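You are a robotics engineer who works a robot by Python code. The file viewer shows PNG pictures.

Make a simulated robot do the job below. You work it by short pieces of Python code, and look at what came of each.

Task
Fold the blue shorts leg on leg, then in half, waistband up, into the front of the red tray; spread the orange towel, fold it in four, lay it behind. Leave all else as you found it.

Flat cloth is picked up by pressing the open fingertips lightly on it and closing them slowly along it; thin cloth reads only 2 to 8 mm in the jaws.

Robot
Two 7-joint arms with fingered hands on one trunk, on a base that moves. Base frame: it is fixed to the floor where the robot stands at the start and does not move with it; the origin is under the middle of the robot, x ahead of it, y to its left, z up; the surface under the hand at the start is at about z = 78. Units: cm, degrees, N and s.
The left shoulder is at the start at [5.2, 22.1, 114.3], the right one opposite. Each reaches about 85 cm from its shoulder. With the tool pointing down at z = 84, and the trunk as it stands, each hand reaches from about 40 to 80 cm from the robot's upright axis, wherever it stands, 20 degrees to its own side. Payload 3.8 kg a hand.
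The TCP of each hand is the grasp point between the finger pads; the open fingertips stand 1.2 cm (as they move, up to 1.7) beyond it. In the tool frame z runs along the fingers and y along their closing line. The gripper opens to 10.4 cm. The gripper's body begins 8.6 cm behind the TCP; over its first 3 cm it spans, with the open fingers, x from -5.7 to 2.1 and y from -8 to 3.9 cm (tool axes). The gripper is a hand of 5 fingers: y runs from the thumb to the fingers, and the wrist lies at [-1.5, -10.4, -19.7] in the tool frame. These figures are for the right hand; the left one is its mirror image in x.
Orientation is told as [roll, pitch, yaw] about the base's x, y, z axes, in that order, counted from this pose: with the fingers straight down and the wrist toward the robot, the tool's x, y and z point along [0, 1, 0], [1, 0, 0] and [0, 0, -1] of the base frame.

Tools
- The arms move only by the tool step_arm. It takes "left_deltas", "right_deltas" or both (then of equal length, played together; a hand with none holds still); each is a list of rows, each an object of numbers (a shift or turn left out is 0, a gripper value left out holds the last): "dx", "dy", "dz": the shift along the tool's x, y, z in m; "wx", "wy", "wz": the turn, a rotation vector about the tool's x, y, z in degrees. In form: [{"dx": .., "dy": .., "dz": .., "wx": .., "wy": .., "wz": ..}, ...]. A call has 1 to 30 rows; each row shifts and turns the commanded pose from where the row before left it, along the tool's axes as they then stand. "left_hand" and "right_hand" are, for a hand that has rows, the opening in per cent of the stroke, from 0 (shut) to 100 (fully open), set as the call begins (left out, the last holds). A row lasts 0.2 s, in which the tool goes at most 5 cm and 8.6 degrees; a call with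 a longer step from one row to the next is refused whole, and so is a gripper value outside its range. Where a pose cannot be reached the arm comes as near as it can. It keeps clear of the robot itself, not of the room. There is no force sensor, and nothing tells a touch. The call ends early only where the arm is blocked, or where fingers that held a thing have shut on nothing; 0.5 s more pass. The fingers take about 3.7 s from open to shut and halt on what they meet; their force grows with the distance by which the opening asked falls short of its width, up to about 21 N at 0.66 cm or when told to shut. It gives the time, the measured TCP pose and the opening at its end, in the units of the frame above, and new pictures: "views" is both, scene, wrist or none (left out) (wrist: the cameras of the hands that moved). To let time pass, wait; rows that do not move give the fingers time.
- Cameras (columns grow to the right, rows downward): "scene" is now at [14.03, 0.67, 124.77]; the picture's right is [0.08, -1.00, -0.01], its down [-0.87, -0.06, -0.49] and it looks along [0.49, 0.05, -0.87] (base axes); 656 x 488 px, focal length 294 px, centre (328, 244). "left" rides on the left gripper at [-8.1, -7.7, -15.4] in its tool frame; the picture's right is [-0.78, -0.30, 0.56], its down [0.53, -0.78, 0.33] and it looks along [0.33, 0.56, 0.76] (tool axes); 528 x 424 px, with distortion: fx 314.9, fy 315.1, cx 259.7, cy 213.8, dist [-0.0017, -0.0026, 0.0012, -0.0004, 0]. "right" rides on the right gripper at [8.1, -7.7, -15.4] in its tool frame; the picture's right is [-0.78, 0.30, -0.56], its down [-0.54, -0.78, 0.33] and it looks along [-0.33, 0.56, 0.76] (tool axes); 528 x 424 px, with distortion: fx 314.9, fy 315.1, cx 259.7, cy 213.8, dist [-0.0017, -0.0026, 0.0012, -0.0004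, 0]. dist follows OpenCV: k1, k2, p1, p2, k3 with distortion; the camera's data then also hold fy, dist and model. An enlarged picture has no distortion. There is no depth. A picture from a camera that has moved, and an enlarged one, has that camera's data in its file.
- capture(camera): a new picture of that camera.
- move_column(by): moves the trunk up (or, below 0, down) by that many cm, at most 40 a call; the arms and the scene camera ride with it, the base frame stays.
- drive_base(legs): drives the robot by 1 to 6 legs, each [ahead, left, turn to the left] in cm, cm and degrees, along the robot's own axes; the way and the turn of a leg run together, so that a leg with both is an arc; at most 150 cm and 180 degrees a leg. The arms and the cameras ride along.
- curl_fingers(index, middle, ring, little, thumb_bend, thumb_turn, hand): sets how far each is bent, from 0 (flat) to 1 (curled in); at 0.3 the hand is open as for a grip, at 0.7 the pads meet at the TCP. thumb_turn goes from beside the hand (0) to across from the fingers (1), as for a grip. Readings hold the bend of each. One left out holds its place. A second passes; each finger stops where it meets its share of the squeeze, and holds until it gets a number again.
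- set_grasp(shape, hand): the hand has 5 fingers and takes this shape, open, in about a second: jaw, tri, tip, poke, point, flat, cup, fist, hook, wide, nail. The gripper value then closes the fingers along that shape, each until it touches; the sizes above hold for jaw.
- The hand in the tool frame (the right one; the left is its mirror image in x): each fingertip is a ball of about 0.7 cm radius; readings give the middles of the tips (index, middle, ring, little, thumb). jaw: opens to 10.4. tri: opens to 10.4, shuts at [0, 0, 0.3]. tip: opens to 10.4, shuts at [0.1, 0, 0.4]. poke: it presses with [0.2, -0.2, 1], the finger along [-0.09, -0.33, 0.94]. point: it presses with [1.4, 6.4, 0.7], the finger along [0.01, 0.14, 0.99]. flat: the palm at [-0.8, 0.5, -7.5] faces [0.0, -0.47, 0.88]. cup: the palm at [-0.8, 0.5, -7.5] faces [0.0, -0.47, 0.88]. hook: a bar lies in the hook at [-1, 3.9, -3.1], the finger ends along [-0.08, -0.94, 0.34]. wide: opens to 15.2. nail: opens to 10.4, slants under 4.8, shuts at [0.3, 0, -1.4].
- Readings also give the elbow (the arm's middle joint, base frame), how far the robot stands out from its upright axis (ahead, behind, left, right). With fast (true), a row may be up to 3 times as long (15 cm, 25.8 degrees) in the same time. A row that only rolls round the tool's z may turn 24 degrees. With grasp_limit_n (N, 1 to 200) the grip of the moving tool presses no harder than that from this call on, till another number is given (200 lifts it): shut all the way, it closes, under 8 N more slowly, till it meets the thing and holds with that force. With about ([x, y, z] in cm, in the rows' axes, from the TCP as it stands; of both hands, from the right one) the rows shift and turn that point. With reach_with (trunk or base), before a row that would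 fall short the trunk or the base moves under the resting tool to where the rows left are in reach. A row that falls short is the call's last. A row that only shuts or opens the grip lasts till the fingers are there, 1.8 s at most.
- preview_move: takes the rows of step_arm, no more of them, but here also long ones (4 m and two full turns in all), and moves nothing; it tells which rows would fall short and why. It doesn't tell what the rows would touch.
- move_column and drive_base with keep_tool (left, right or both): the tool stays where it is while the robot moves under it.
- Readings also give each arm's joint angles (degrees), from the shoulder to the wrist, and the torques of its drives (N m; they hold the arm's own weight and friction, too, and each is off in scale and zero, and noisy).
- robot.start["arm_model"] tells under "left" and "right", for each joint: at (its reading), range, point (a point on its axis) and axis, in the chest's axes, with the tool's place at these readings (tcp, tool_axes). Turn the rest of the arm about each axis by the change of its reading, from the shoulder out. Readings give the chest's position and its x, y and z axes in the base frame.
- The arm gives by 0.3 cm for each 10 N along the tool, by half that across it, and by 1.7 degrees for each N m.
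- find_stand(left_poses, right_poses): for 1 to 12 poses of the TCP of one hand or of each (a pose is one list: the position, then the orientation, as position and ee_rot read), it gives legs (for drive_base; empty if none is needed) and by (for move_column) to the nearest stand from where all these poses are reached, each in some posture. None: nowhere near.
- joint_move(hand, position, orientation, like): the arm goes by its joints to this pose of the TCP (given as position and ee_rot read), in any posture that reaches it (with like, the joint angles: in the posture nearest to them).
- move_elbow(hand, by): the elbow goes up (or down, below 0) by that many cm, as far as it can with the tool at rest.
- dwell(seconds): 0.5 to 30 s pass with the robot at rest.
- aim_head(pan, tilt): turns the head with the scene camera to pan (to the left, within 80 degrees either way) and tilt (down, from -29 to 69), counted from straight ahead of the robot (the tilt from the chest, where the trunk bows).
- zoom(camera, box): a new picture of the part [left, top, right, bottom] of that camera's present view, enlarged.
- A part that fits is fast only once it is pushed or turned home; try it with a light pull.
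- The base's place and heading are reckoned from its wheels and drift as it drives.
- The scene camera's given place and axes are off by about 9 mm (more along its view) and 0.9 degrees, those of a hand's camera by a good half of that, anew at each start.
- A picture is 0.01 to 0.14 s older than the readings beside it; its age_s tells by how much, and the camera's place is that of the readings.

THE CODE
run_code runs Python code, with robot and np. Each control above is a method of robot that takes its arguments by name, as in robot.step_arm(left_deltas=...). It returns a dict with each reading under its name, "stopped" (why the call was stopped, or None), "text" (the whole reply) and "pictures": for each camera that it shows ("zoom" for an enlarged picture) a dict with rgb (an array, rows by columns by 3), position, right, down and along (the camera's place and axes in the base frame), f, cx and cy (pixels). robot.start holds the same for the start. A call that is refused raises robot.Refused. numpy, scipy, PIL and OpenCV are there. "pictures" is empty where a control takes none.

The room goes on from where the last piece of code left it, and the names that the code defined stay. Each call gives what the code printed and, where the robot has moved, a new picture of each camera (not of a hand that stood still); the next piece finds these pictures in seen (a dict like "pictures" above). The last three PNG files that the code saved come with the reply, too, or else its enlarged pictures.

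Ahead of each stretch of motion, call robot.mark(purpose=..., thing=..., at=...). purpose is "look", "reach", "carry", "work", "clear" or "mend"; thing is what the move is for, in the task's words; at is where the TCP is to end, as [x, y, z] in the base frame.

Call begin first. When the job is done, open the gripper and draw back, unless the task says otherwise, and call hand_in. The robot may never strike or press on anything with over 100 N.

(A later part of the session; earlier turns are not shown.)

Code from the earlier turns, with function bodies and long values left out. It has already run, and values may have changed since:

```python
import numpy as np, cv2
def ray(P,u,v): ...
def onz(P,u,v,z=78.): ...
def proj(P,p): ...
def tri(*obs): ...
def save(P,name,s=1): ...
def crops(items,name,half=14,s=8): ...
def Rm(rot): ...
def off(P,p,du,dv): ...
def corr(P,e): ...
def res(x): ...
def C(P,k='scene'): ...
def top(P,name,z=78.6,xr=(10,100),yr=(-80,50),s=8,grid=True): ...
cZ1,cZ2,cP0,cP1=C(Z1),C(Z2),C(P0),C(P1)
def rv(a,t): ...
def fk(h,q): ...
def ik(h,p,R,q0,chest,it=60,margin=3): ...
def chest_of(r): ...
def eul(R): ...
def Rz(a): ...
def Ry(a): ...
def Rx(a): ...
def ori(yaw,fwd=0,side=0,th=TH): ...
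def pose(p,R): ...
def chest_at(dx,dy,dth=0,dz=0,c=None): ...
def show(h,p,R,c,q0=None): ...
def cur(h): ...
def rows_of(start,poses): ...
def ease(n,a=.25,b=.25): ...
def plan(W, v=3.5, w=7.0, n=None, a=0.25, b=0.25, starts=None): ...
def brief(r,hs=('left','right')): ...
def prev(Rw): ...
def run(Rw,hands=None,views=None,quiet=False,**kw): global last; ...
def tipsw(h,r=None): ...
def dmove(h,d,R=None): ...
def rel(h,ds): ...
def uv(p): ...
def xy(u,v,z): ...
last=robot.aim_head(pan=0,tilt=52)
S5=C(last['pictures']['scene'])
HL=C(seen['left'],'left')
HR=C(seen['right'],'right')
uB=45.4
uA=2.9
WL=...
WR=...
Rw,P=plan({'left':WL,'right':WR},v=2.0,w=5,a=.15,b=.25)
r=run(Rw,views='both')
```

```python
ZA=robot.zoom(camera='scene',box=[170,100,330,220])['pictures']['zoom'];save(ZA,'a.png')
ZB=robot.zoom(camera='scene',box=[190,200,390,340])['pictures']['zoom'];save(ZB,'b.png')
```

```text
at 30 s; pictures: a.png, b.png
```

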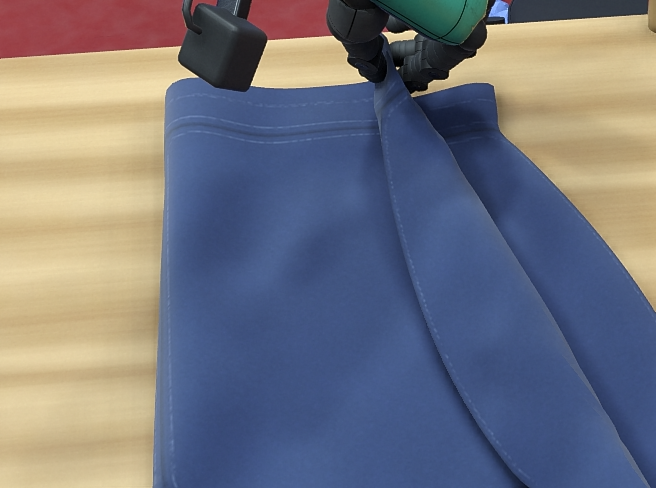

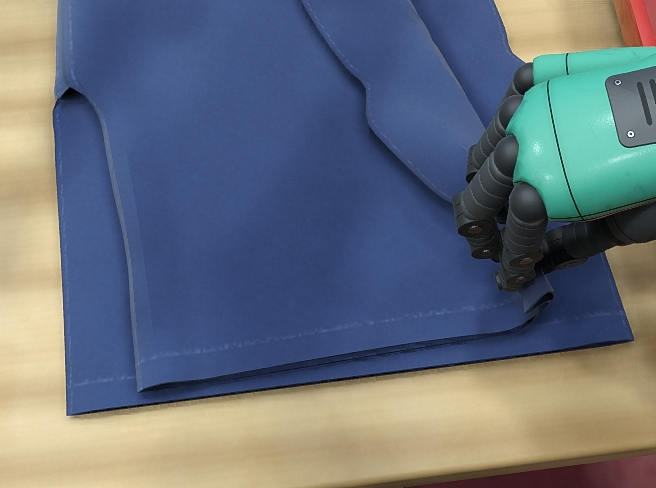

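```python
robot.mark(purpose="mend",thing="blue shorts: line the top leg up with the lower one",at=xy(2.4,-22.8,82.3).round(1).tolist())
uA=2.4
WL=[(xy(uB,-9.5,87.3),ori(-90,30,12)),(xy(uB,-5.3,90.3),ori(-90,30,8)),(xy(uB,-3.8,90.8),ori(-90,30,8)),(xy(uB,-4.6,90),ori(-90,30,8)),(xy(uB,-7.6,87.8),ori(-90,30,11)),(xy(uB,-10.8,85),ori(-90,30,14)),(xy(uB,-13.3,82),ori(-90,30,17))]
WR=[(xy(uA,-14.5,93.5),ori(90,0,14)),(xy(uA,-4,100.3),ori(90,0,10)),(xy(uA,2.5,100.6),ori(90,0,10)),(xy(uA,.3,97.3),ori(90,0,10)),(xy(uA,-6,93),ori(90,0,12)),(xy(uA,-14.5,87.8),ori(90,0,15)),(xy(uA,-22.8,82.3),ori(90,0,18))]
Rw,P=plan({'left':WL,'right':WR},v=2.6,w=5,n=30,a=.1,b=.15)
prev(Rw)
r=run(Rw,views='both')
top(C(r['pictures']['scene']),'a.png',z=78.8,xr=(20,90),yr=(-45,20),s=12)
```

```text
30 rows: every row is in reach
left fingertips at the last pose, as now bent (base frame): [[76.4, -5.7, 81.2], [77.6, -5.4, 82.1], [78.9, -5.3, 83.3], [79.7, -6.0, 85.0], [76.5, -4.2, 82.0]]
right fingertips at the last pose, as now bent (base frame): [[34.6, -20.6, 82.0], [36.1, -20.3, 81.9], [38.0, -20.6, 82.3], [39.4, -20.5, 83.5], [35.5, -21.8, 81.7]]
t 36.7 stopped None base [3.44, -19.7, 0.1] chest [4.31, -19.86, 114.89]
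  left [76.48, -5.31, 82.01] [30.3, 16.9, -82.1] open 0.0 q [75.8, 13.9, -58.2, 39.1, 66.8, -56.3, -80.1] elb [35.5, 6.88, 104.7]
  right [35.22, -20.95, 82.25] [-0.1, -17.7, 98.4] open 0.0 q [56.5, 56.5, -75.2, 122.2, 101.9, -43.0, -54.6] elb [22.6, -64.7, 102.62]
at 37 s; pictures: scene, right, a.png
```

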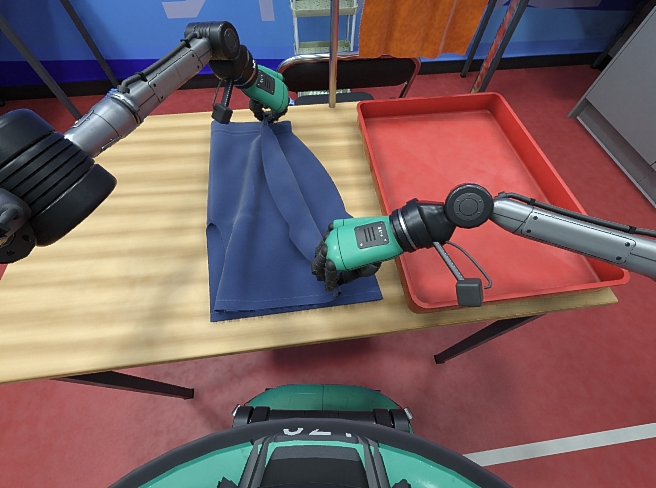

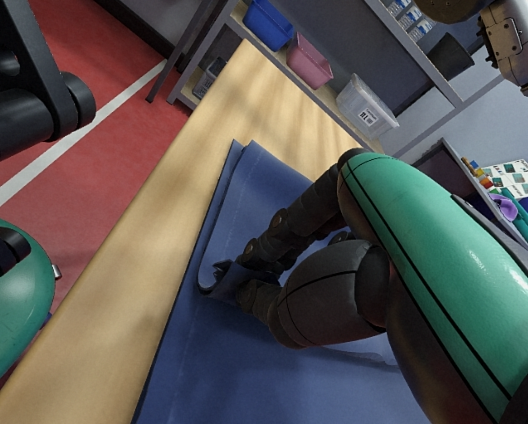

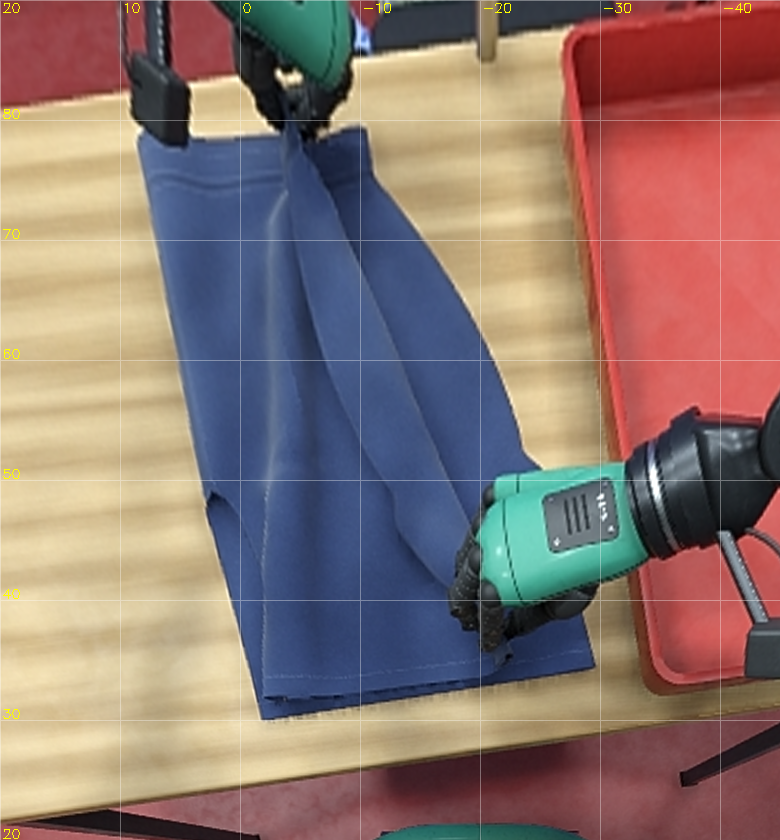

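```python
ZA=robot.zoom(camera='scene',box=[170,100,330,220])['pictures']['zoom'];save(ZA,'a.png')
ZB=robot.zoom(camera='scene',box=[190,200,390,340])['pictures']['zoom'];save(ZB,'b.png')
save(robot.zoom(camera='right',box=[130,120,370,313])['pictures']['zoom'],'c.png')
```

```text
at 37 s; pictures: a.png, b.png, c.png
```

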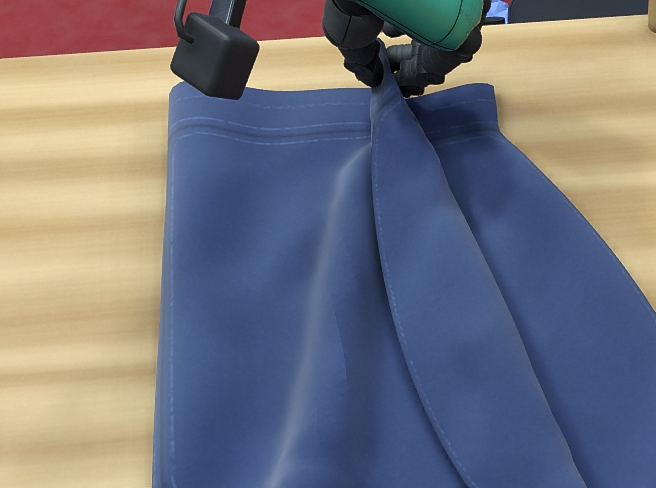

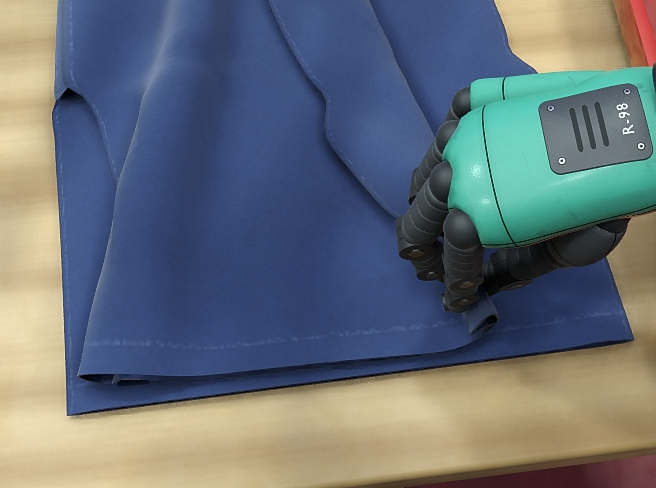

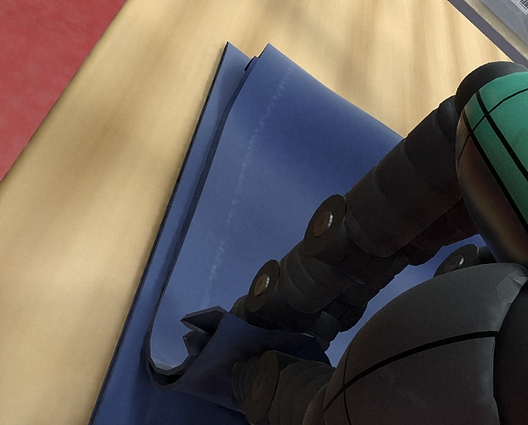

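```python
uA=2.7
WL=[(xy(uB,-9.5,87.5),ori(-90,30,12)),(xy(uB,-3.5,91.4),ori(-90,30,6)),(xy(uB,2.5,92.2),ori(-90,30,2))]
WR=[(xy(uA,-16,94.5),ori(90,0,14)),(xy(uA,-6,103),ori(90,0,10)),(xy(uA,3,104.3),ori(90,0,10))]
Rw,P=plan({'left':WL,'right':WR},v=2.8,w=5,a=.2,b=.25)
prev(Rw)
r=run(Rw,views='both')
```

```text
16 rows: every row is in reach
left fingertips at the last pose, as now bent (base frame): [[74.2, 9.6, 91.6], [75.3, 10.1, 92.4], [76.6, 10.6, 93.5], [77.4, 10.3, 95.4], [74.3, 11.3, 91.9]]
right fingertips at the last pose, as now bent (base frame): [[31.3, 4.8, 104.1], [32.8, 5.2, 104.0], [34.7, 5.0, 104.4], [36.1, 5.1, 105.6], [32.3, 3.7, 103.9]]
t 40.9 stopped None base [3.44, -19.7, 0.1] chest [4.38, -19.82, 114.77]
  left [74.3, 10.2, 92.21] [29.6, 2.4, -81.9] open 0.0 q [75.1, 35.9, -43.5, 50.0, 86.0, -69.0, -92.9] elb [31.9, 17.81, 106.3]
  right [31.96, 4.55, 104.4] [-0.1, -10.4, 98.2] open 0.0 q [94.1, 2.8, -74.0, 102.9, 88.1, -58.9, 1.3] elb [37.59, -40.51, 112.81]
at 41 s; pictures: scene, right, left
```

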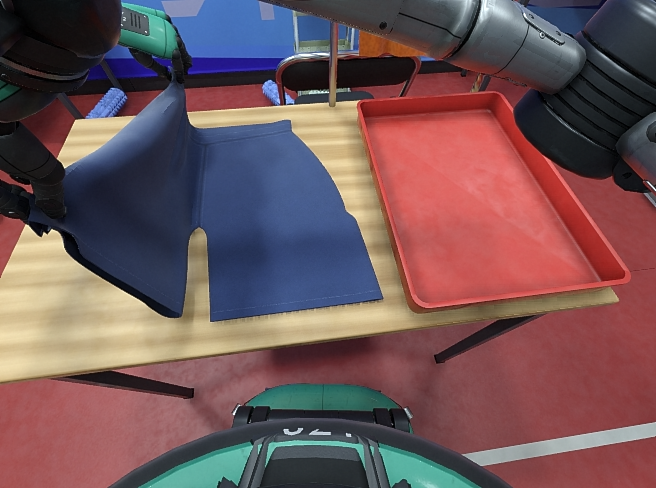

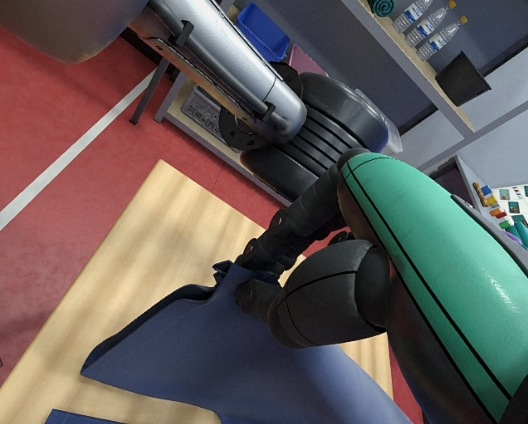

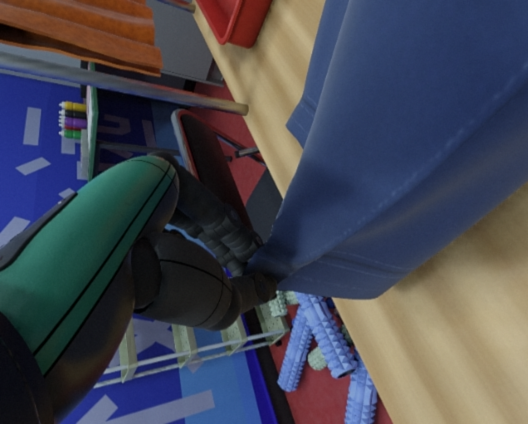

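```python
S6=C(seen['scene']);HL=C(seen['left'],'left');HR=C(seen['right'],'right')
t=tri((S6,180,318),(HR,80,373));print('tip',uv(t[0]).round(1),t[1])
t=tri((S6,210.5,321),(HR,52,409));print('hri',uv(t[0]).round(1),t[1])
for n,(u_,v_) in dict(hr=(383,299),hri=(210.5,321),cr=(197,228),j=(202,146),wr=(290,120)).items(): print(n,uv(onz(S6,u_,v_,78.6)).round(1))
```

```text
tip [-0.6 -0.9 84.2] [0.22 0.22]
hri [-0.5 -3.7 80.3] [0.04 0.04]
hr [  0.4 -31.2  78.6]
hri [ 0.1 -3.1 78.6]
cr [18.4  0.8 78.6]
j [41.   1.8 78.6]
wr [ 47.9 -18.6  78.6]
at 41 s; pictures: none, as the robot has not moved
```

```python
WL=[(xy(uB,3,89.8),ori(-90,30,3)),(xy(uB,1.8,87.8),ori(-90,30,5)),(xy(uB,-2.5,86),ori(-90,30,9)),(xy(uB,-8,84.3),ori(-90,30,13)),(xy(uB,-12.8,82),ori(-90,30,17))]
WR=[(xy(uA,3.8,100),ori(90,0,10)),(xy(uA,2,96),ori(90,0,10)),(xy(uA,-5,91.8),ori(90,0,12)),(xy(uA,-14.5,87),ori(90,0,15)),(xy(2.4,-24,82.3),ori(90,0,18))]
Rw,P=plan({'left':WL,'right':WR},v=2.2,w=5,a=.15,b=.25)
prev(Rw)
r=run(Rw,views='both')
top(C(r['pictures']['scene']),'a.png',z=78.8,xr=(20,90),yr=(-45,20),s=12)
ZB=robot.zoom(camera='scene',box=[190,200,390,340])['pictures']['zoom'];save(ZB,'b.png')
```

```text
21 rows: every row is in reach
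left fingertips at the last pose, as now bent (base frame): [[76.3, -5.3, 81.3], [77.5, -5.0, 82.2], [78.8, -4.9, 83.4], [79.6, -5.6, 85.1], [76.4, -3.8, 82.1]]
right fingertips at the last pose, as now bent (base frame): [[34.7, -21.9, 82.1], [36.3, -21.5, 82.0], [38.2, -21.8, 82.4], [39.6, -21.8, 83.6], [35.7, -23.0, 81.8]]
t 47.1 stopped None base [3.44, -19.7, 0.1] chest [4.33, -19.84, 114.9]
  left [76.46, -4.89, 82.12] [30.1, 16.6, -81.5] open 0.0 q [76.0, 14.7, -58.9, 39.7, 67.5, -56.2, -79.3] elb [35.49, 7.3, 104.79]
  right [35.38, -22.22, 82.47] [0.0, -17.8, 98.0] open 0.0 q [62.9, 59.6, -81.8, 122.7, 107.4, -40.3, -58.1] elb [22.69, -65.59, 104.6]
at 47 s; pictures: scene, right, left, a.png, b.png
```

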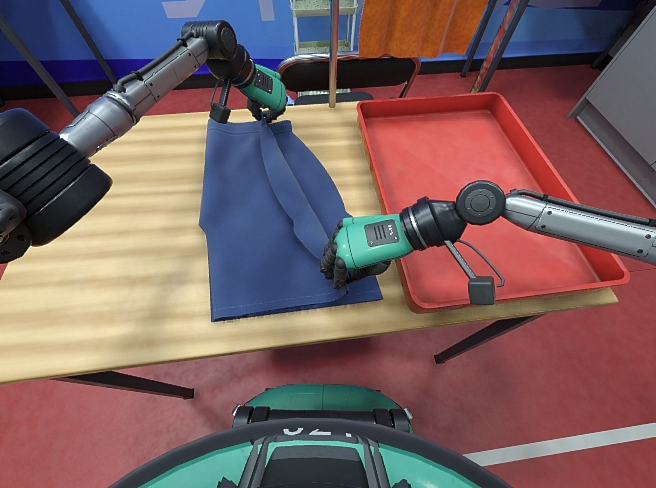

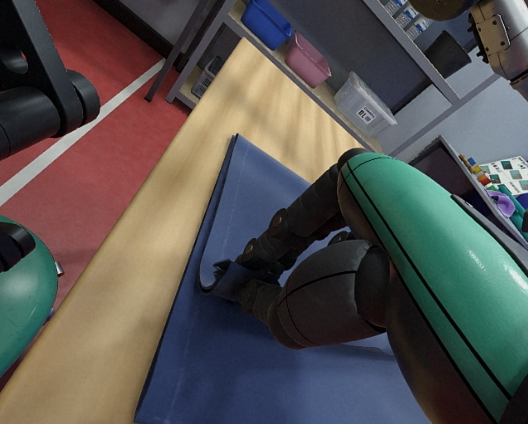

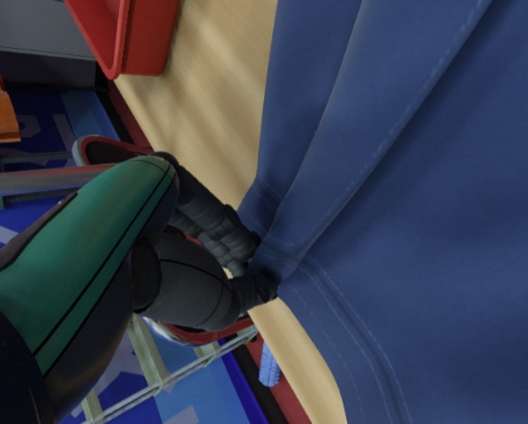

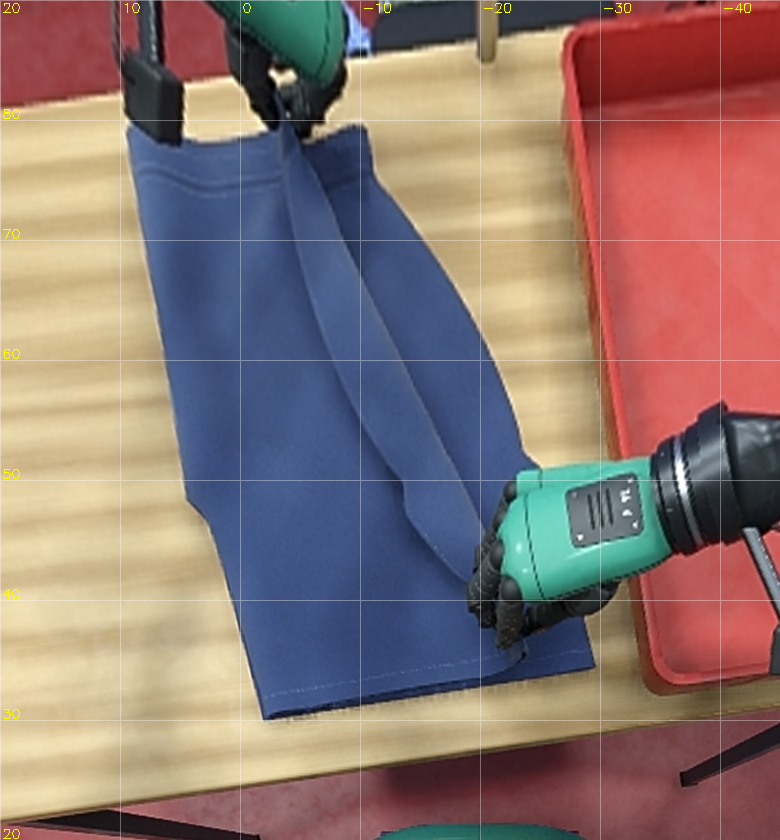

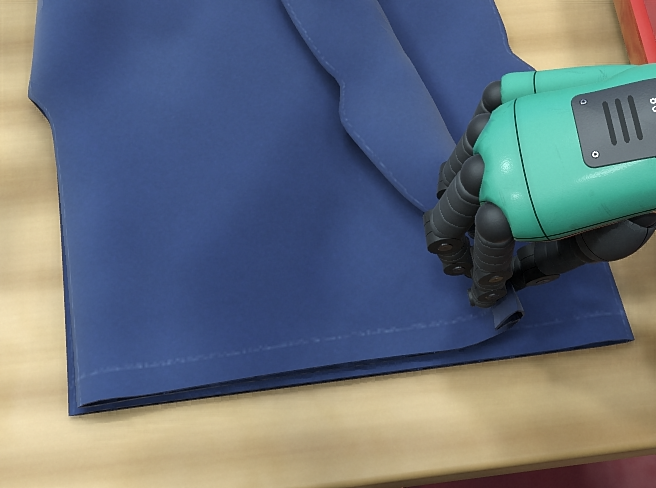

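```python
robot.mark(purpose="clear",thing="blue shorts: let the edge unroll",at=xy(2.4,-31,90).round(1).tolist())
WL=[(xy(uB,-15,81.5),ori(-90,30,12)),(xy(uB,-18.5,81.8),ori(-90,30,6)),(xy(uB-.5,-21,84),ori(-90,30,3)),(xy(uB-3,-21,89),ori(-90,30,0))]
WR=[(xy(2.4,-26,81.8),ori(90,0,13)),(xy(2.4,-29,82.9),ori(90,0,7)),(xy(2.6,-31,85.5),ori(90,0,4)),(xy(4,-32,90.5),ori(90,0,0))]
RwA,PA=plan({'left':WL[:1],'right':WR[:1]},n=6,a=0,b=0)
RwB,PB=plan({'left':WL[1:],'right':WR[1:]},v=1.3,w=4,a=.2,b=.2,starts={'left':WL[0],'right':WR[0]})
Rw={h:RwA[h]+RwB[h] for h in RwA}
prev(Rw)
r=run(Rw,hands={'left':35,'right':35},views='both')
top(C(r['pictures']['scene']),'a.png',z=78.8,xr=(20,90),yr=(-45,20),s=12)
```

```text
18 rows: every row is in reach
left fingertips at the last pose, as now bent (base frame): [[74.5, -14.1, 88.4], [75.5, -13.6, 89.2], [76.9, -13.1, 90.3], [77.6, -13.3, 92.2], [74.6, -12.4, 88.6]]
right fingertips at the last pose, as now bent (base frame): [[37.5, -29.5, 90.0], [39.1, -29.2, 89.9], [41.0, -29.4, 90.4], [42.3, -29.0, 91.6], [38.5, -30.7, 90.1]]
t 51.4 stopped None base [3.44, -19.7, 0.1] chest [4.28, -19.86, 114.95]
  left [74.55, -13.44, 88.9] [30.2, 0.0, -81.8] open 3.46 q [72.1, 17.7, -51.7, 57.5, 70.3, -55.6, -68.2] elb [34.61, 8.99, 103.5]
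  right [38.17, -29.81, 90.43] [0.3, -0.2, 98.2] open 3.69 q [78.9, 65.0, -77.1, 126.6, 105.4, -62.3, -43.4] elb [22.61, -67.2, 109.99]
at 51 s; pictures: scene, right, left, a.png
```

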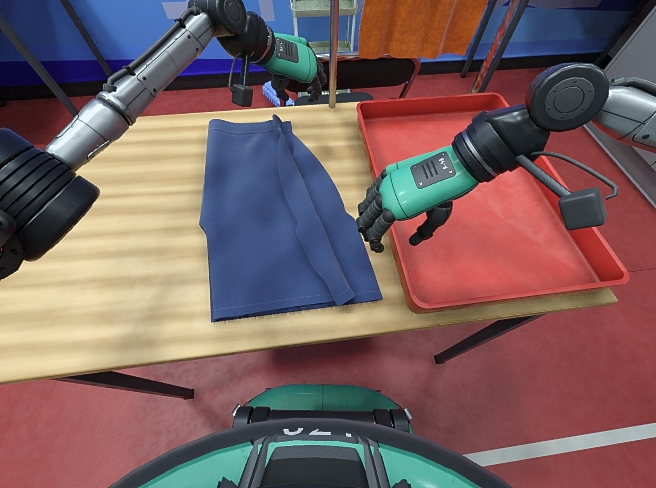

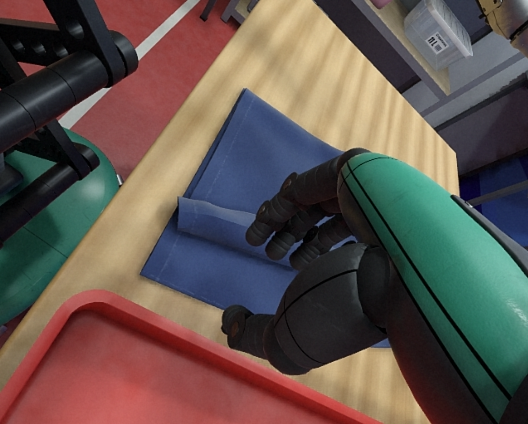

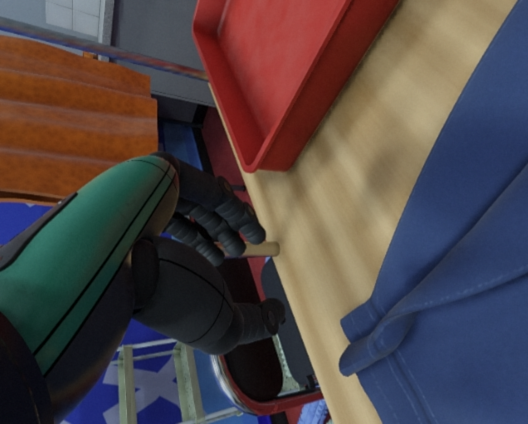

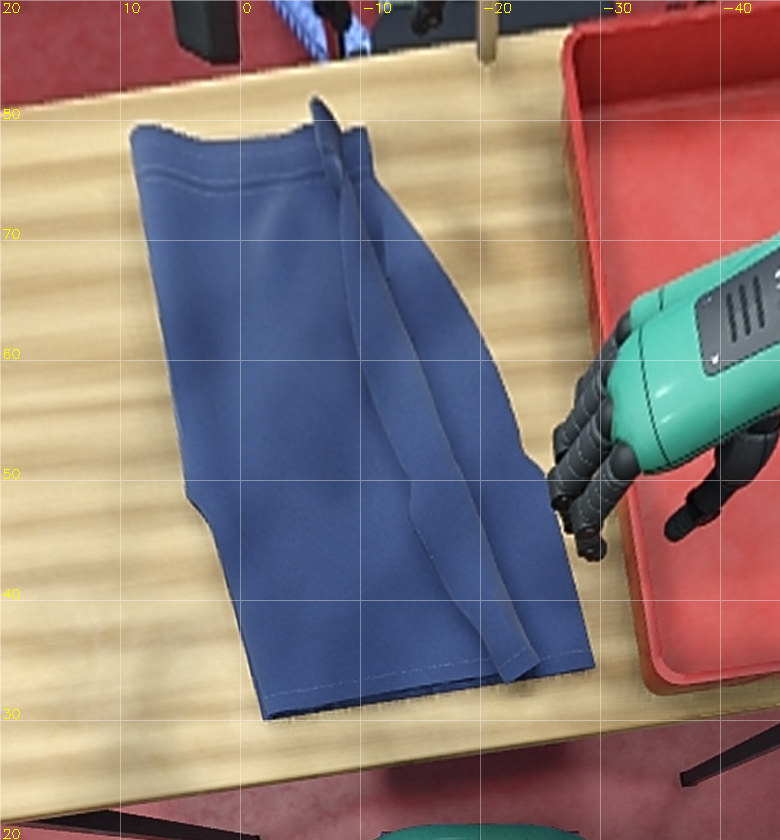

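```python
S7=C(seen['scene']);HL=C(seen['left'],'left');HR=C(seen['right'],'right')
ZA=robot.zoom(camera='scene',box=[240,100,400,320])['pictures']['zoom'];save(ZA,'a.png',1.5)
ZB=robot.zoom(camera='right',box=[130,150,330,310])['pictures']['zoom'];save(ZB,'b.png')
ZC=robot.zoom(camera='left',box=[310,200,528,400])['pictures']['zoom'];save(ZC,'c.png')
print(ZA['rgb'].shape)
print('rim BL',tri((S7,359,103),(HL,247,170)),'rim FL',tri((S7,420,305),(HR,92,295),(cP0,568,302)))
```

```text
(488, 656, 3)
rim BL (array([ 80.74, -26.77,  83.16]), array([0.01, 0.01])) rim FL (array([ 32.14, -34.14,  82.91]), array([0.13, 0.07, 0.08]))
at 51 s; pictures: a.png, b.png, c.png
```

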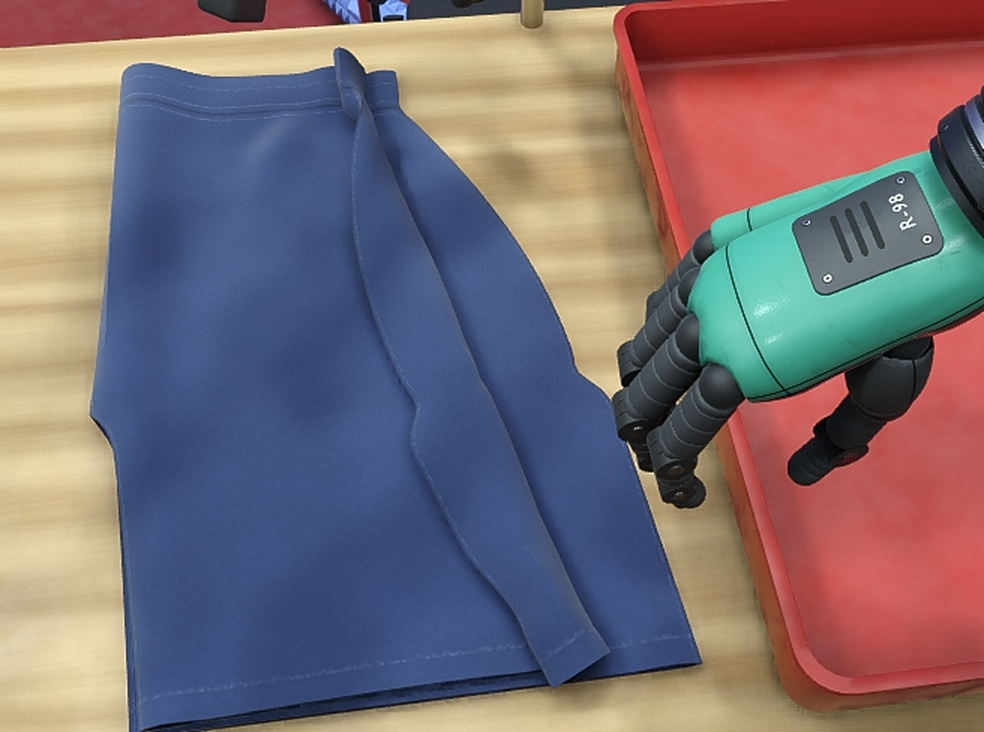

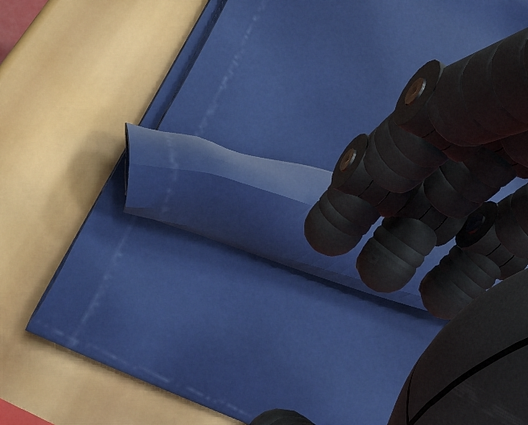

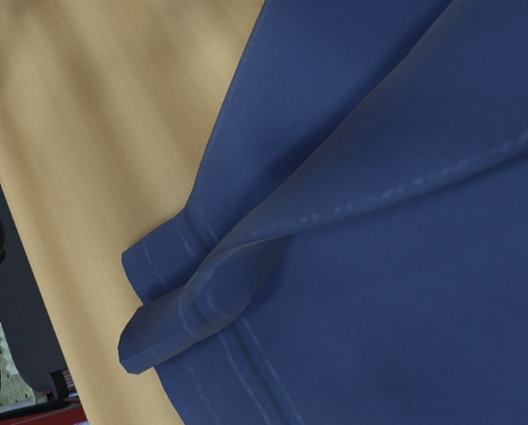

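```python
def at_tip(p,R,tip): return (np.array(p,float)-R@np.array(tip,float),R)
ft=[-1.1,5.1,.38];RK=ori(90,0,-25)
RL0=ori(-4,0,-6);RR0=ori(4,0,6)
WR=[at_tip(xy(16,-15,85.5),ori(90,0,-20),ft),at_tip(xy(21,-13,81.5),RK,ft),at_tip(xy(21,-14.3,79.75),RK,ft)]
WL=[(xy(35,-6,91),ori(-55,18,-3)),(xy(29,3,91),ori(-30,8,-5)),(xy(27,5,90.5),ori(-22,5,-6))]
RwA,PA=plan({'left':WL,'right':WR},v=3.5,w=7.5,a=.15,b=.3)
WR2=[at_tip(xy(21,-22,79.75),RK,ft),at_tip(xy(21,-26,80.5),RK,ft),at_tip(xy(21,-29.5,82.2),RK,ft),at_tip(xy(21.5,-30.5,86),RK,ft)]
WL2=[(xy(25.5,4,89.5),ori(-12,2,-6)),(xy(24.5,2.5,88.5),ori(-7,1,-6)),(xy(24,1,87.5),RL0),(xy(23.7,0,86.5),RL0)]
RwB,PB=plan({'left':WL2,'right':WR2},v=1.6,w=5,a=.15,b=.2,starts={'left':WL[-1],'right':WR[-1]})
print(len(RwA['left']),len(RwB['left']))
prev(RwA)
for i in (0,len(PB['right'])//2,-1): show('right',*PB['right'][i],chest_of(last),last['right_joint angles'])
```

```text
13 15
13 rows: every row is in reach
left fingertips at the last pose, as now bent (base frame): [[58.0, 8.9, 90.6], [58.4, 10.5, 90.5], [58.7, 12.1, 90.8], [59.3, 13.7, 91.9], [53.2, 10.6, 90.1]]
right fingertips at the last pose, as now bent (base frame): [[51.2, -12.4, 80.8], [52.8, -12.1, 80.8], [54.4, -11.7, 81.1], [55.8, -10.8, 82.1], [52.4, -16.8, 83.1]]
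right [ 52.1 -15.   82.2] e 0.0 [ 86.  10. -90.  73.  86. -75. -35.] elbow [ 37. -44. 108.] wrist [ 54. -16. 105.]
right [ 53.6 -25.1  82.8] e 0.01 [ 85.  26. -88.  83.  87. -76. -42.] elbow [ 35. -52. 108.] wrist [ 55. -26. 105.]
right [ 54.8 -30.4  88.5] e 0.0 [ 90.  33. -84.  86.  91. -82. -46.] elbow [ 34. -55. 111.] wrist [ 56. -31. 111.]
at 51 s; pictures: scene
```

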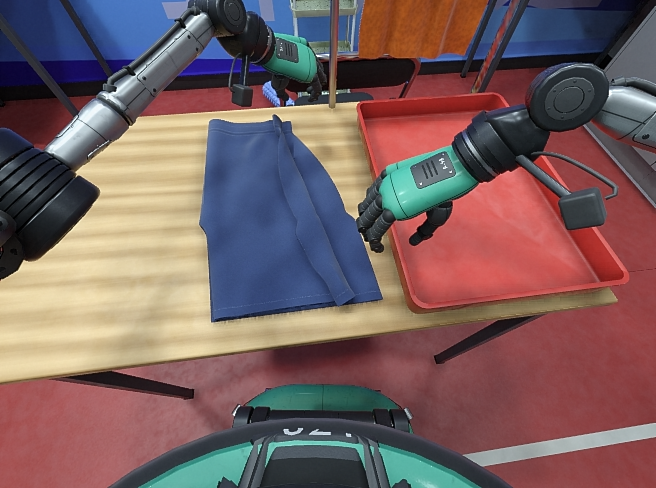

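```python
robot.mark(purpose="work",thing="blue shorts: brush the turned-back side edge flat",at=WR2[-1][0].round(1).tolist())
Rw={h:RwA[h]+RwB[h] for h in RwA}
r=run(Rw,hands={'left':80,'right':85},views='both')
top(C(r['pictures']['scene']),'a.png',z=78.8,xr=(20,90),yr=(-45,20),s=12)
```

```text
t 57.3 stopped None base [3.44, -19.7, 0.1] chest [4.29, -19.83, 114.92]
  left [53.15, 4.71, 86.64] [-5.9, -0.3, 4.1] open 8.56 q [37.1, 65.3, -36.8, 121.6, 43.7, -68.0, 53.3] elb [16.9, 28.1, 103.41]
  right [54.87, -30.34, 88.64] [0.0, 25.2, 98.2] open 8.85 q [92.1, 33.2, -87.0, 85.7, 93.4, -80.9, -46.4] elb [34.2, -55.4, 111.7]
at 57 s; pictures: scene, right, left, a.png
```

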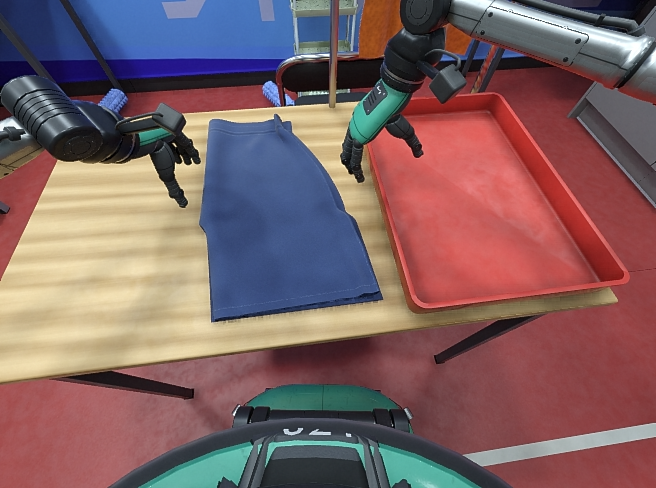

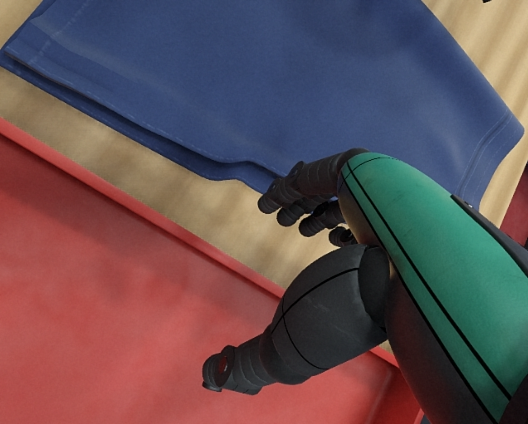

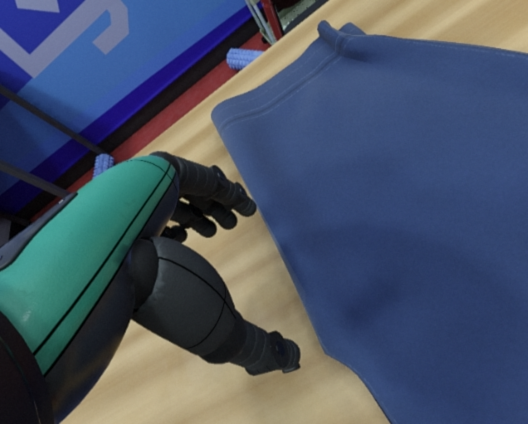

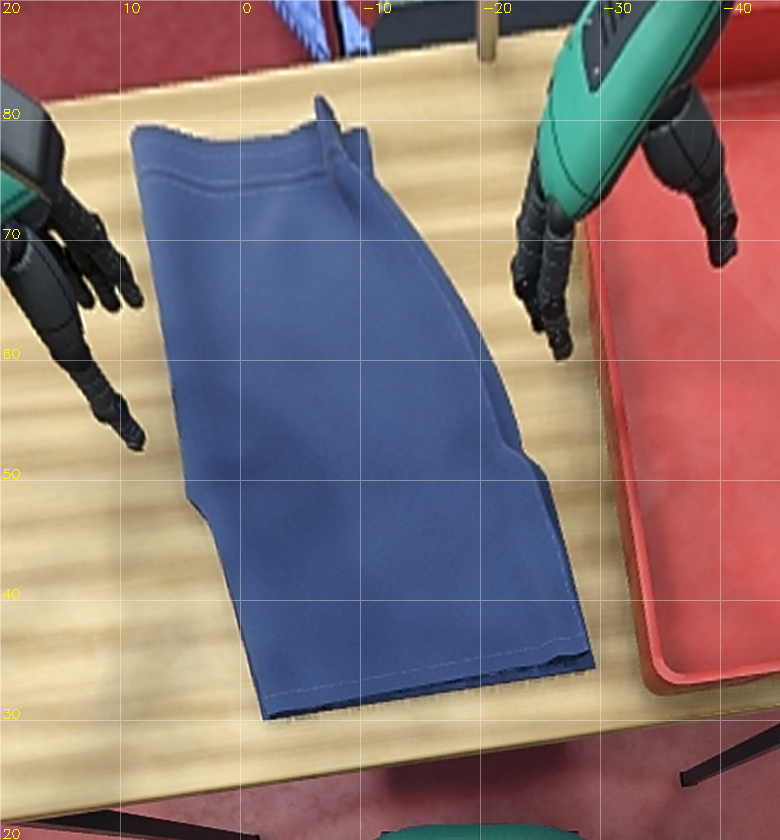

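```python
S8=C(seen['scene']);HL=C(seen['left'],'left');HR=C(seen['right'],'right')
ZA=robot.zoom(camera='scene',box=[235,100,325,167])['pictures']['zoom'];save(ZA,'a.png')
ZC=robot.zoom(camera='left',box=[280,5,390,93])['pictures']['zoom'];save(ZC,'c.png')
ZT=robot.zoom(camera='scene',box=[340,80,650,320])['pictures']['zoom'];save(ZT,'b.png',1.5)
print('ear',uv(tri((S8,275.5,114),(HL,323,21))[0]))
print('counter',onz(cP1,440,238,0).round(0),onz(cP1,590,322,0).round(0))
```

```text
ear [ 45.6969972  -15.49614297  82.35      ]
counter [ 128. -194.    0.] [  25. -212.    0.]
at 57 s; pictures: a.png, c.png, b.png
```

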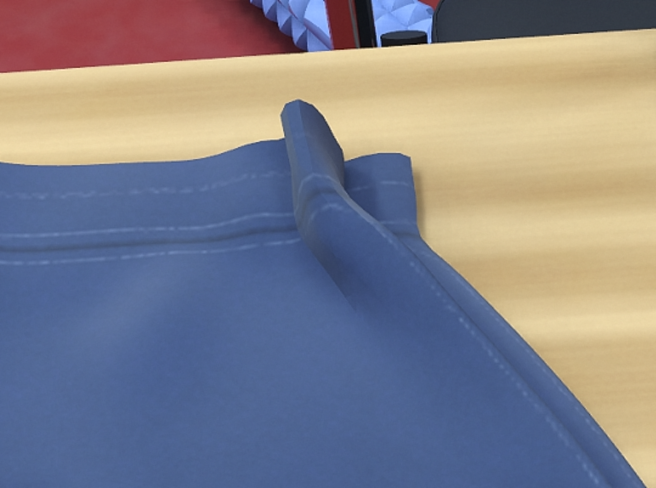

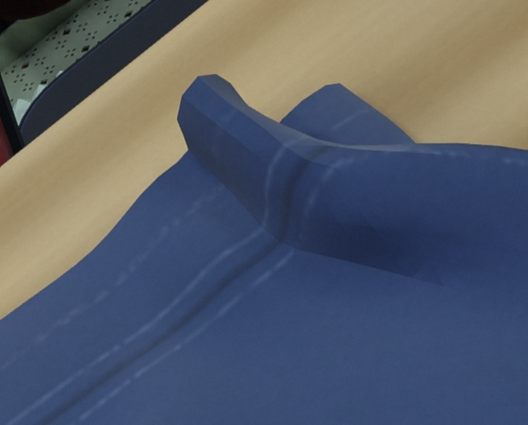

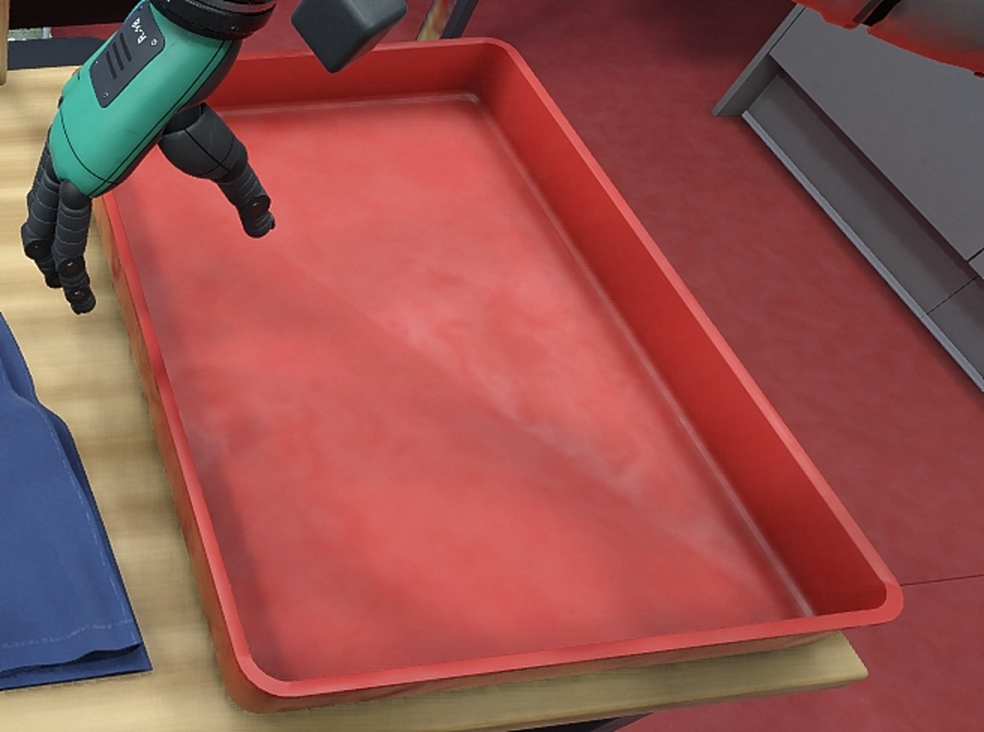

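```python
cZT=C(ZT)
for n,(u_,v_,z) in dict(floorBR=(481,97,78.7),floorR=(806,610,78.7),floorB=(230,115,78.7),rimFLo=(285,697,83),rimFRo=(880,624,83),rimRo=(900,592,83),rimRo2=(520,55,83),rimLo=(232,660,83),rimLo2=(105,200,83),rimBo=(470,38,83),rimFi=(560,650,83),rimLi=(245,650,83),rimRi=(882,585,83),botL=(222,680,78.3),botF=(270,713,78.3)).items():
    print(n,uv(onz(cZT,u_/1.5,v_/1.5,z)).round(1))
for n,(u_,v_) in dict(hr=(383,299),hri=(211,321),cr=(199.5,224),wc=(210,120),wm=(245,123),wr=(290,120),e24=(334,186)).items(): print(n,uv(onz(S8,u_,v_,79)).round(1))
uD=23.6
WL=[(xy(uD,-2,85.5),RL0),(xy(uD,-4.5,83),RL0)]
WR=[(xy(uD,-27,87.5),ori(35,0,-3)),(xy(uD,-24,83),RR0)]
Rw,P=plan({'left':WL,'right':WR},v=3,w=7.5,a=.15,b=.3)
prev(Rw)
```

```text
floorBR [ 45.8 -69.4  78.7]
floorR [ -0.7 -69.3  78.7]
floorB [ 45.8 -47.9  78.7]
rimFLo [ -3.3 -36.4  83. ]
rimFRo [ -3.3 -68.1  83. ]
rimRo [ -1.7 -70.3  83. ]
rimRo2 [ 44.9 -70.1  83. ]
rimLo [ -1.1 -34.3  83. ]
rimLo2 [ 32.3 -34.4  83. ]
rimBo [ 47.4 -67.   83. ]
rimFi [ -2.6 -51.   83. ]
rimLi [ -0.7 -35.1  83. ]
rimRi [ -1.2 -69.6  83. ]
botL [ -0.6 -35.1  78.3]
botF [ -2.7 -37.2  78.3]
hr [  0.3 -31.2  79. ]
hri [ 0.  -3.2 79. ]
cr [19.1  0.3 79. ]
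wc [49.8  0.6 79. ]
wm [47.8 -7.8 79. ]
wr [ 47.7 -18.6  79. ]
e24 [ 25.6 -26.4  79. ]
15 rows: every row is in reach
left fingertips at the last pose, as now bent (base frame): [[58.5, -0.1, 82.7], [58.3, 1.6, 82.5], [58.3, 3.2, 82.8], [58.1, 4.8, 84.0], [48.6, -0.2, 82.7]]
right fingertips at the last pose, as now bent (base frame): [[61.3, -17.4, 82.6], [61.7, -19.0, 82.5], [62.1, -20.7, 82.7], [62.0, -22.3, 84.0], [51.3, -20.1, 82.6]]
at 57 s; pictures: scene
```

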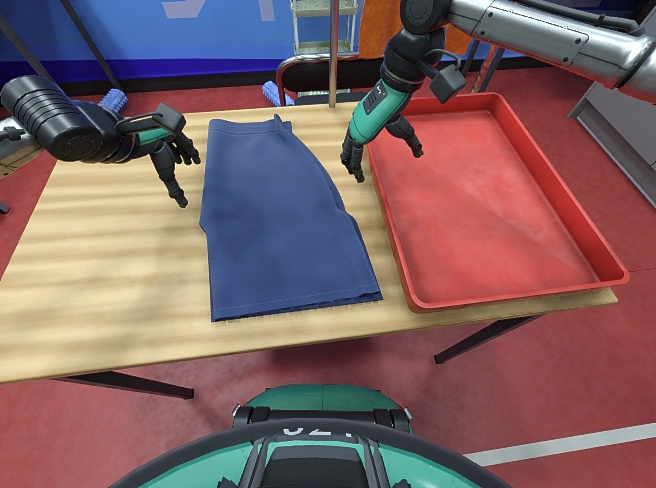

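```python
robot.mark(purpose="reach",thing="blue shorts at their half line",at=xy(uD,-23,79.4).round(1).tolist())
RL0=ori(-4,1.2,-6);RR0=ori(4,1.2,6)
WL=[(xy(uD,-2,85.5),RL0),(xy(uD,-4,82.5),RL0),(xy(uD,-4,79.6),RL0)]
WR=[(xy(uD,-26.5,87.5),ori(35,0,-3)),(xy(uD,-23,82.5),RR0),(xy(uD,-23,79.4),RR0)]
RwA,PA=plan({'left':WL[:2],'right':WR[:2]},v=3,w=7.5,a=.15,b=.1)
RwB,PB=plan({'left':WL[2:],'right':WR[2:]},v=1,a=0,b=.6,starts={'left':WL[1],'right':WR[1]})
Rw={h:RwA[h]+RwB[h] for h in RwA}
prev(Rw)
r=run(Rw,hands={'right':80},views='both')
for h in('left','right'):print(r[h+'_fingertips'],r[h+'_bend'],r[h+'_joint torques'],tipsw(h).round(2))
```

```text
19 rows: every row is in reach
left fingertips at the last pose, as now bent (base frame): [[58.4, 0.4, 79.4], [58.3, 2.1, 79.3], [58.2, 3.7, 79.5], [58.0, 5.3, 80.7], [48.6, 0.2, 79.2]]
right fingertips at the last pose, as now bent (base frame): [[61.2, -16.4, 79.2], [61.6, -18.0, 79.0], [62.0, -19.7, 79.2], [61.9, -21.3, 80.5], [51.2, -19.1, 78.9]]
t 62.3 stopped None base [3.44, -19.7, 0.1] chest [4.28, -19.86, 114.89]
  left [53.67, 0.62, 79.81] [-6.0, -1.8, 4.5] open 7.96 q [33.5, 55.7, -43.2, 117.2, 28.5, -65.1, 58.2] elb [17.8, 25.19, 98.79]
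  right [56.27, -18.08, 79.39] [5.7, -1.8, 12.3] open 8.41 q [75.2, 29.1, -89.3, 98.8, 33.8, -60.8, 71.9] elb [33.11, -53.51, 103.82]
[[-0.61, 4.57, 0.35], [1.11, 4.53, 0.42], [2.73, 4.11, 0.06], [4.15, 4.12, -1.33], [0.02, -4.53, 0.39]] [0.4, 0.41, 0.44, 0.46, 0.39, 0.99] [8.02, 5.13, 5.87, 3.13, -0.11, 0.19, -0.03] [[58.28  0.34 79.67]
 [58.12  2.03 79.42]
 [57.56  3.64 79.59]
 [57.41  5.19 80.83]
 [49.17  0.24 79.28]]
[[0.62, 4.87, 0.36], [-1.07, 4.95, 0.43], [-2.69, 4.89, 0.05], [-4.2, 4.78, -1.48], [0.09, -4.84, 0.33]] [0.38, 0.38, 0.38, 0.4, 0.38, 0.98] [11.21, 0.89, 3.81, 2.11, -0.3, 0.36, 0.08] [[ 60.9  -16.4   79.25]
 [ 61.34 -18.02  79.01]
 [ 61.62 -19.65  79.23]
 [ 61.83 -21.3   80.6 ]
 [ 51.53 -18.99  78.92]]
at 62 s; pictures: scene, right, left
```

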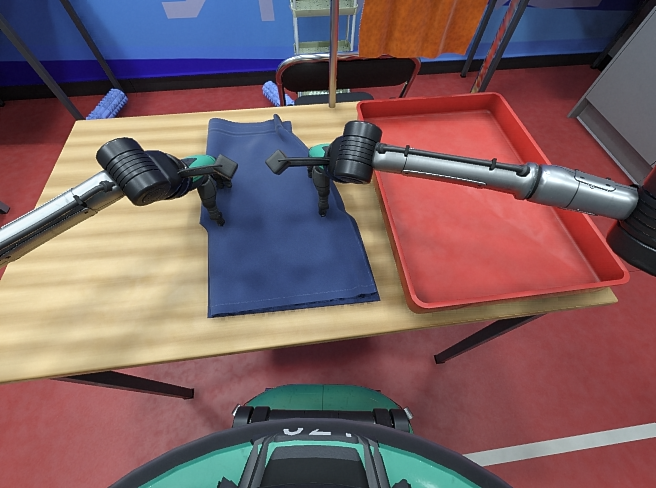

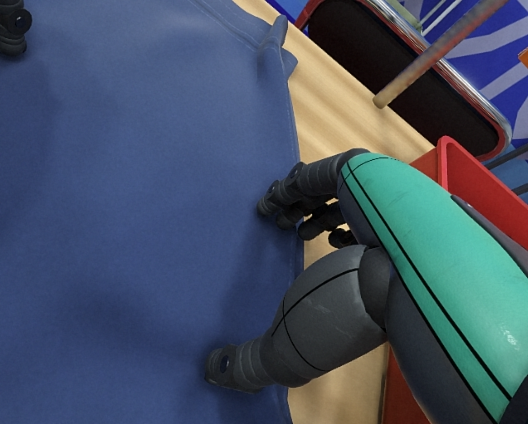

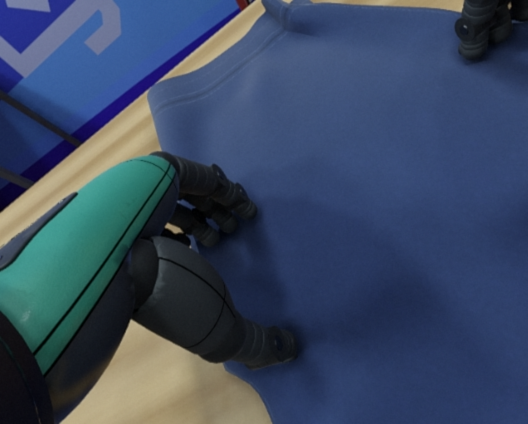

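```python
robot.mark(purpose="work",thing="blue shorts: pinch all layers along the half line",at=xy(uD,-23,79.2).round(1).tolist())
r=run({'left':rel('left',[[0,0,-.1]]),'right':rel('right',[[0,0,-.35]])})
r=run({h:rel(h,[[0,0,0]]*10) for h in('left','right')},hands={'left':0,'right':0},views='both')
for h in('left','right'):print(r[h+'_fingertips'],r[h+'_bend'],r[h+'_joint torques'])
```

```text
t 63.0 stopped None base [3.44, -19.7, 0.1] chest [4.24, -19.86, 114.9]
  left [53.64, 0.62, 79.77] [-6.0, -1.9, 4.5] open 7.54 q [33.4, 55.7, -43.2, 117.1, 28.3, -65.0, 58.2] elb [17.8, 25.19, 98.79]
  right [56.31, -18.08, 79.24] [5.8, -1.8, 12.3] open 8.32 q [75.0, 29.0, -89.3, 98.5, 33.7, -60.5, 71.8] elb [33.1, -53.5, 103.7]
t 68.7 stopped None base [3.44, -19.7, 0.1] chest [4.17, -19.85, 114.89]
  left [53.55, 0.61, 79.91] [-6.1, -2.0, 4.3] open 0.76 q [33.3, 55.9, -43.2, 117.3, 28.5, -64.9, 58.1] elb [17.7, 25.3, 98.91]
  right [56.22, -17.86, 79.39] [6.0, -2.1, 12.5] open 0.0 q [75.0, 29.0, -89.3, 98.6, 33.6, -60.5, 71.9] elb [33.1, -53.5, 103.7]
[[-0.48, 1.38, 0.44], [1.12, 1.05, 0.37], [2.75, 0.84, 0.14], [4.36, 0.77, -1.26], [-0.27, -0.54, 0.13]] [0.65, 0.67, 0.69, 0.71, 0.68, 1.0] [6.98, 6.65, 4.95, 2.12, -0.04, -0.42, -0.08]
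[[0.64, -0.11, 0.37], [-1.32, -0.03, 0.37], [-2.79, -0.02, 0.15], [-4.21, 0.16, -1.2], [0.17, -2.05, 0.26]] [0.71, 0.71, 0.72, 0.72, 0.59, 1.0] [9.49, 3.51, 1.71, -0.26, -0.18, -0.56, -0.12]
at 69 s; pictures: scene, right, left
```

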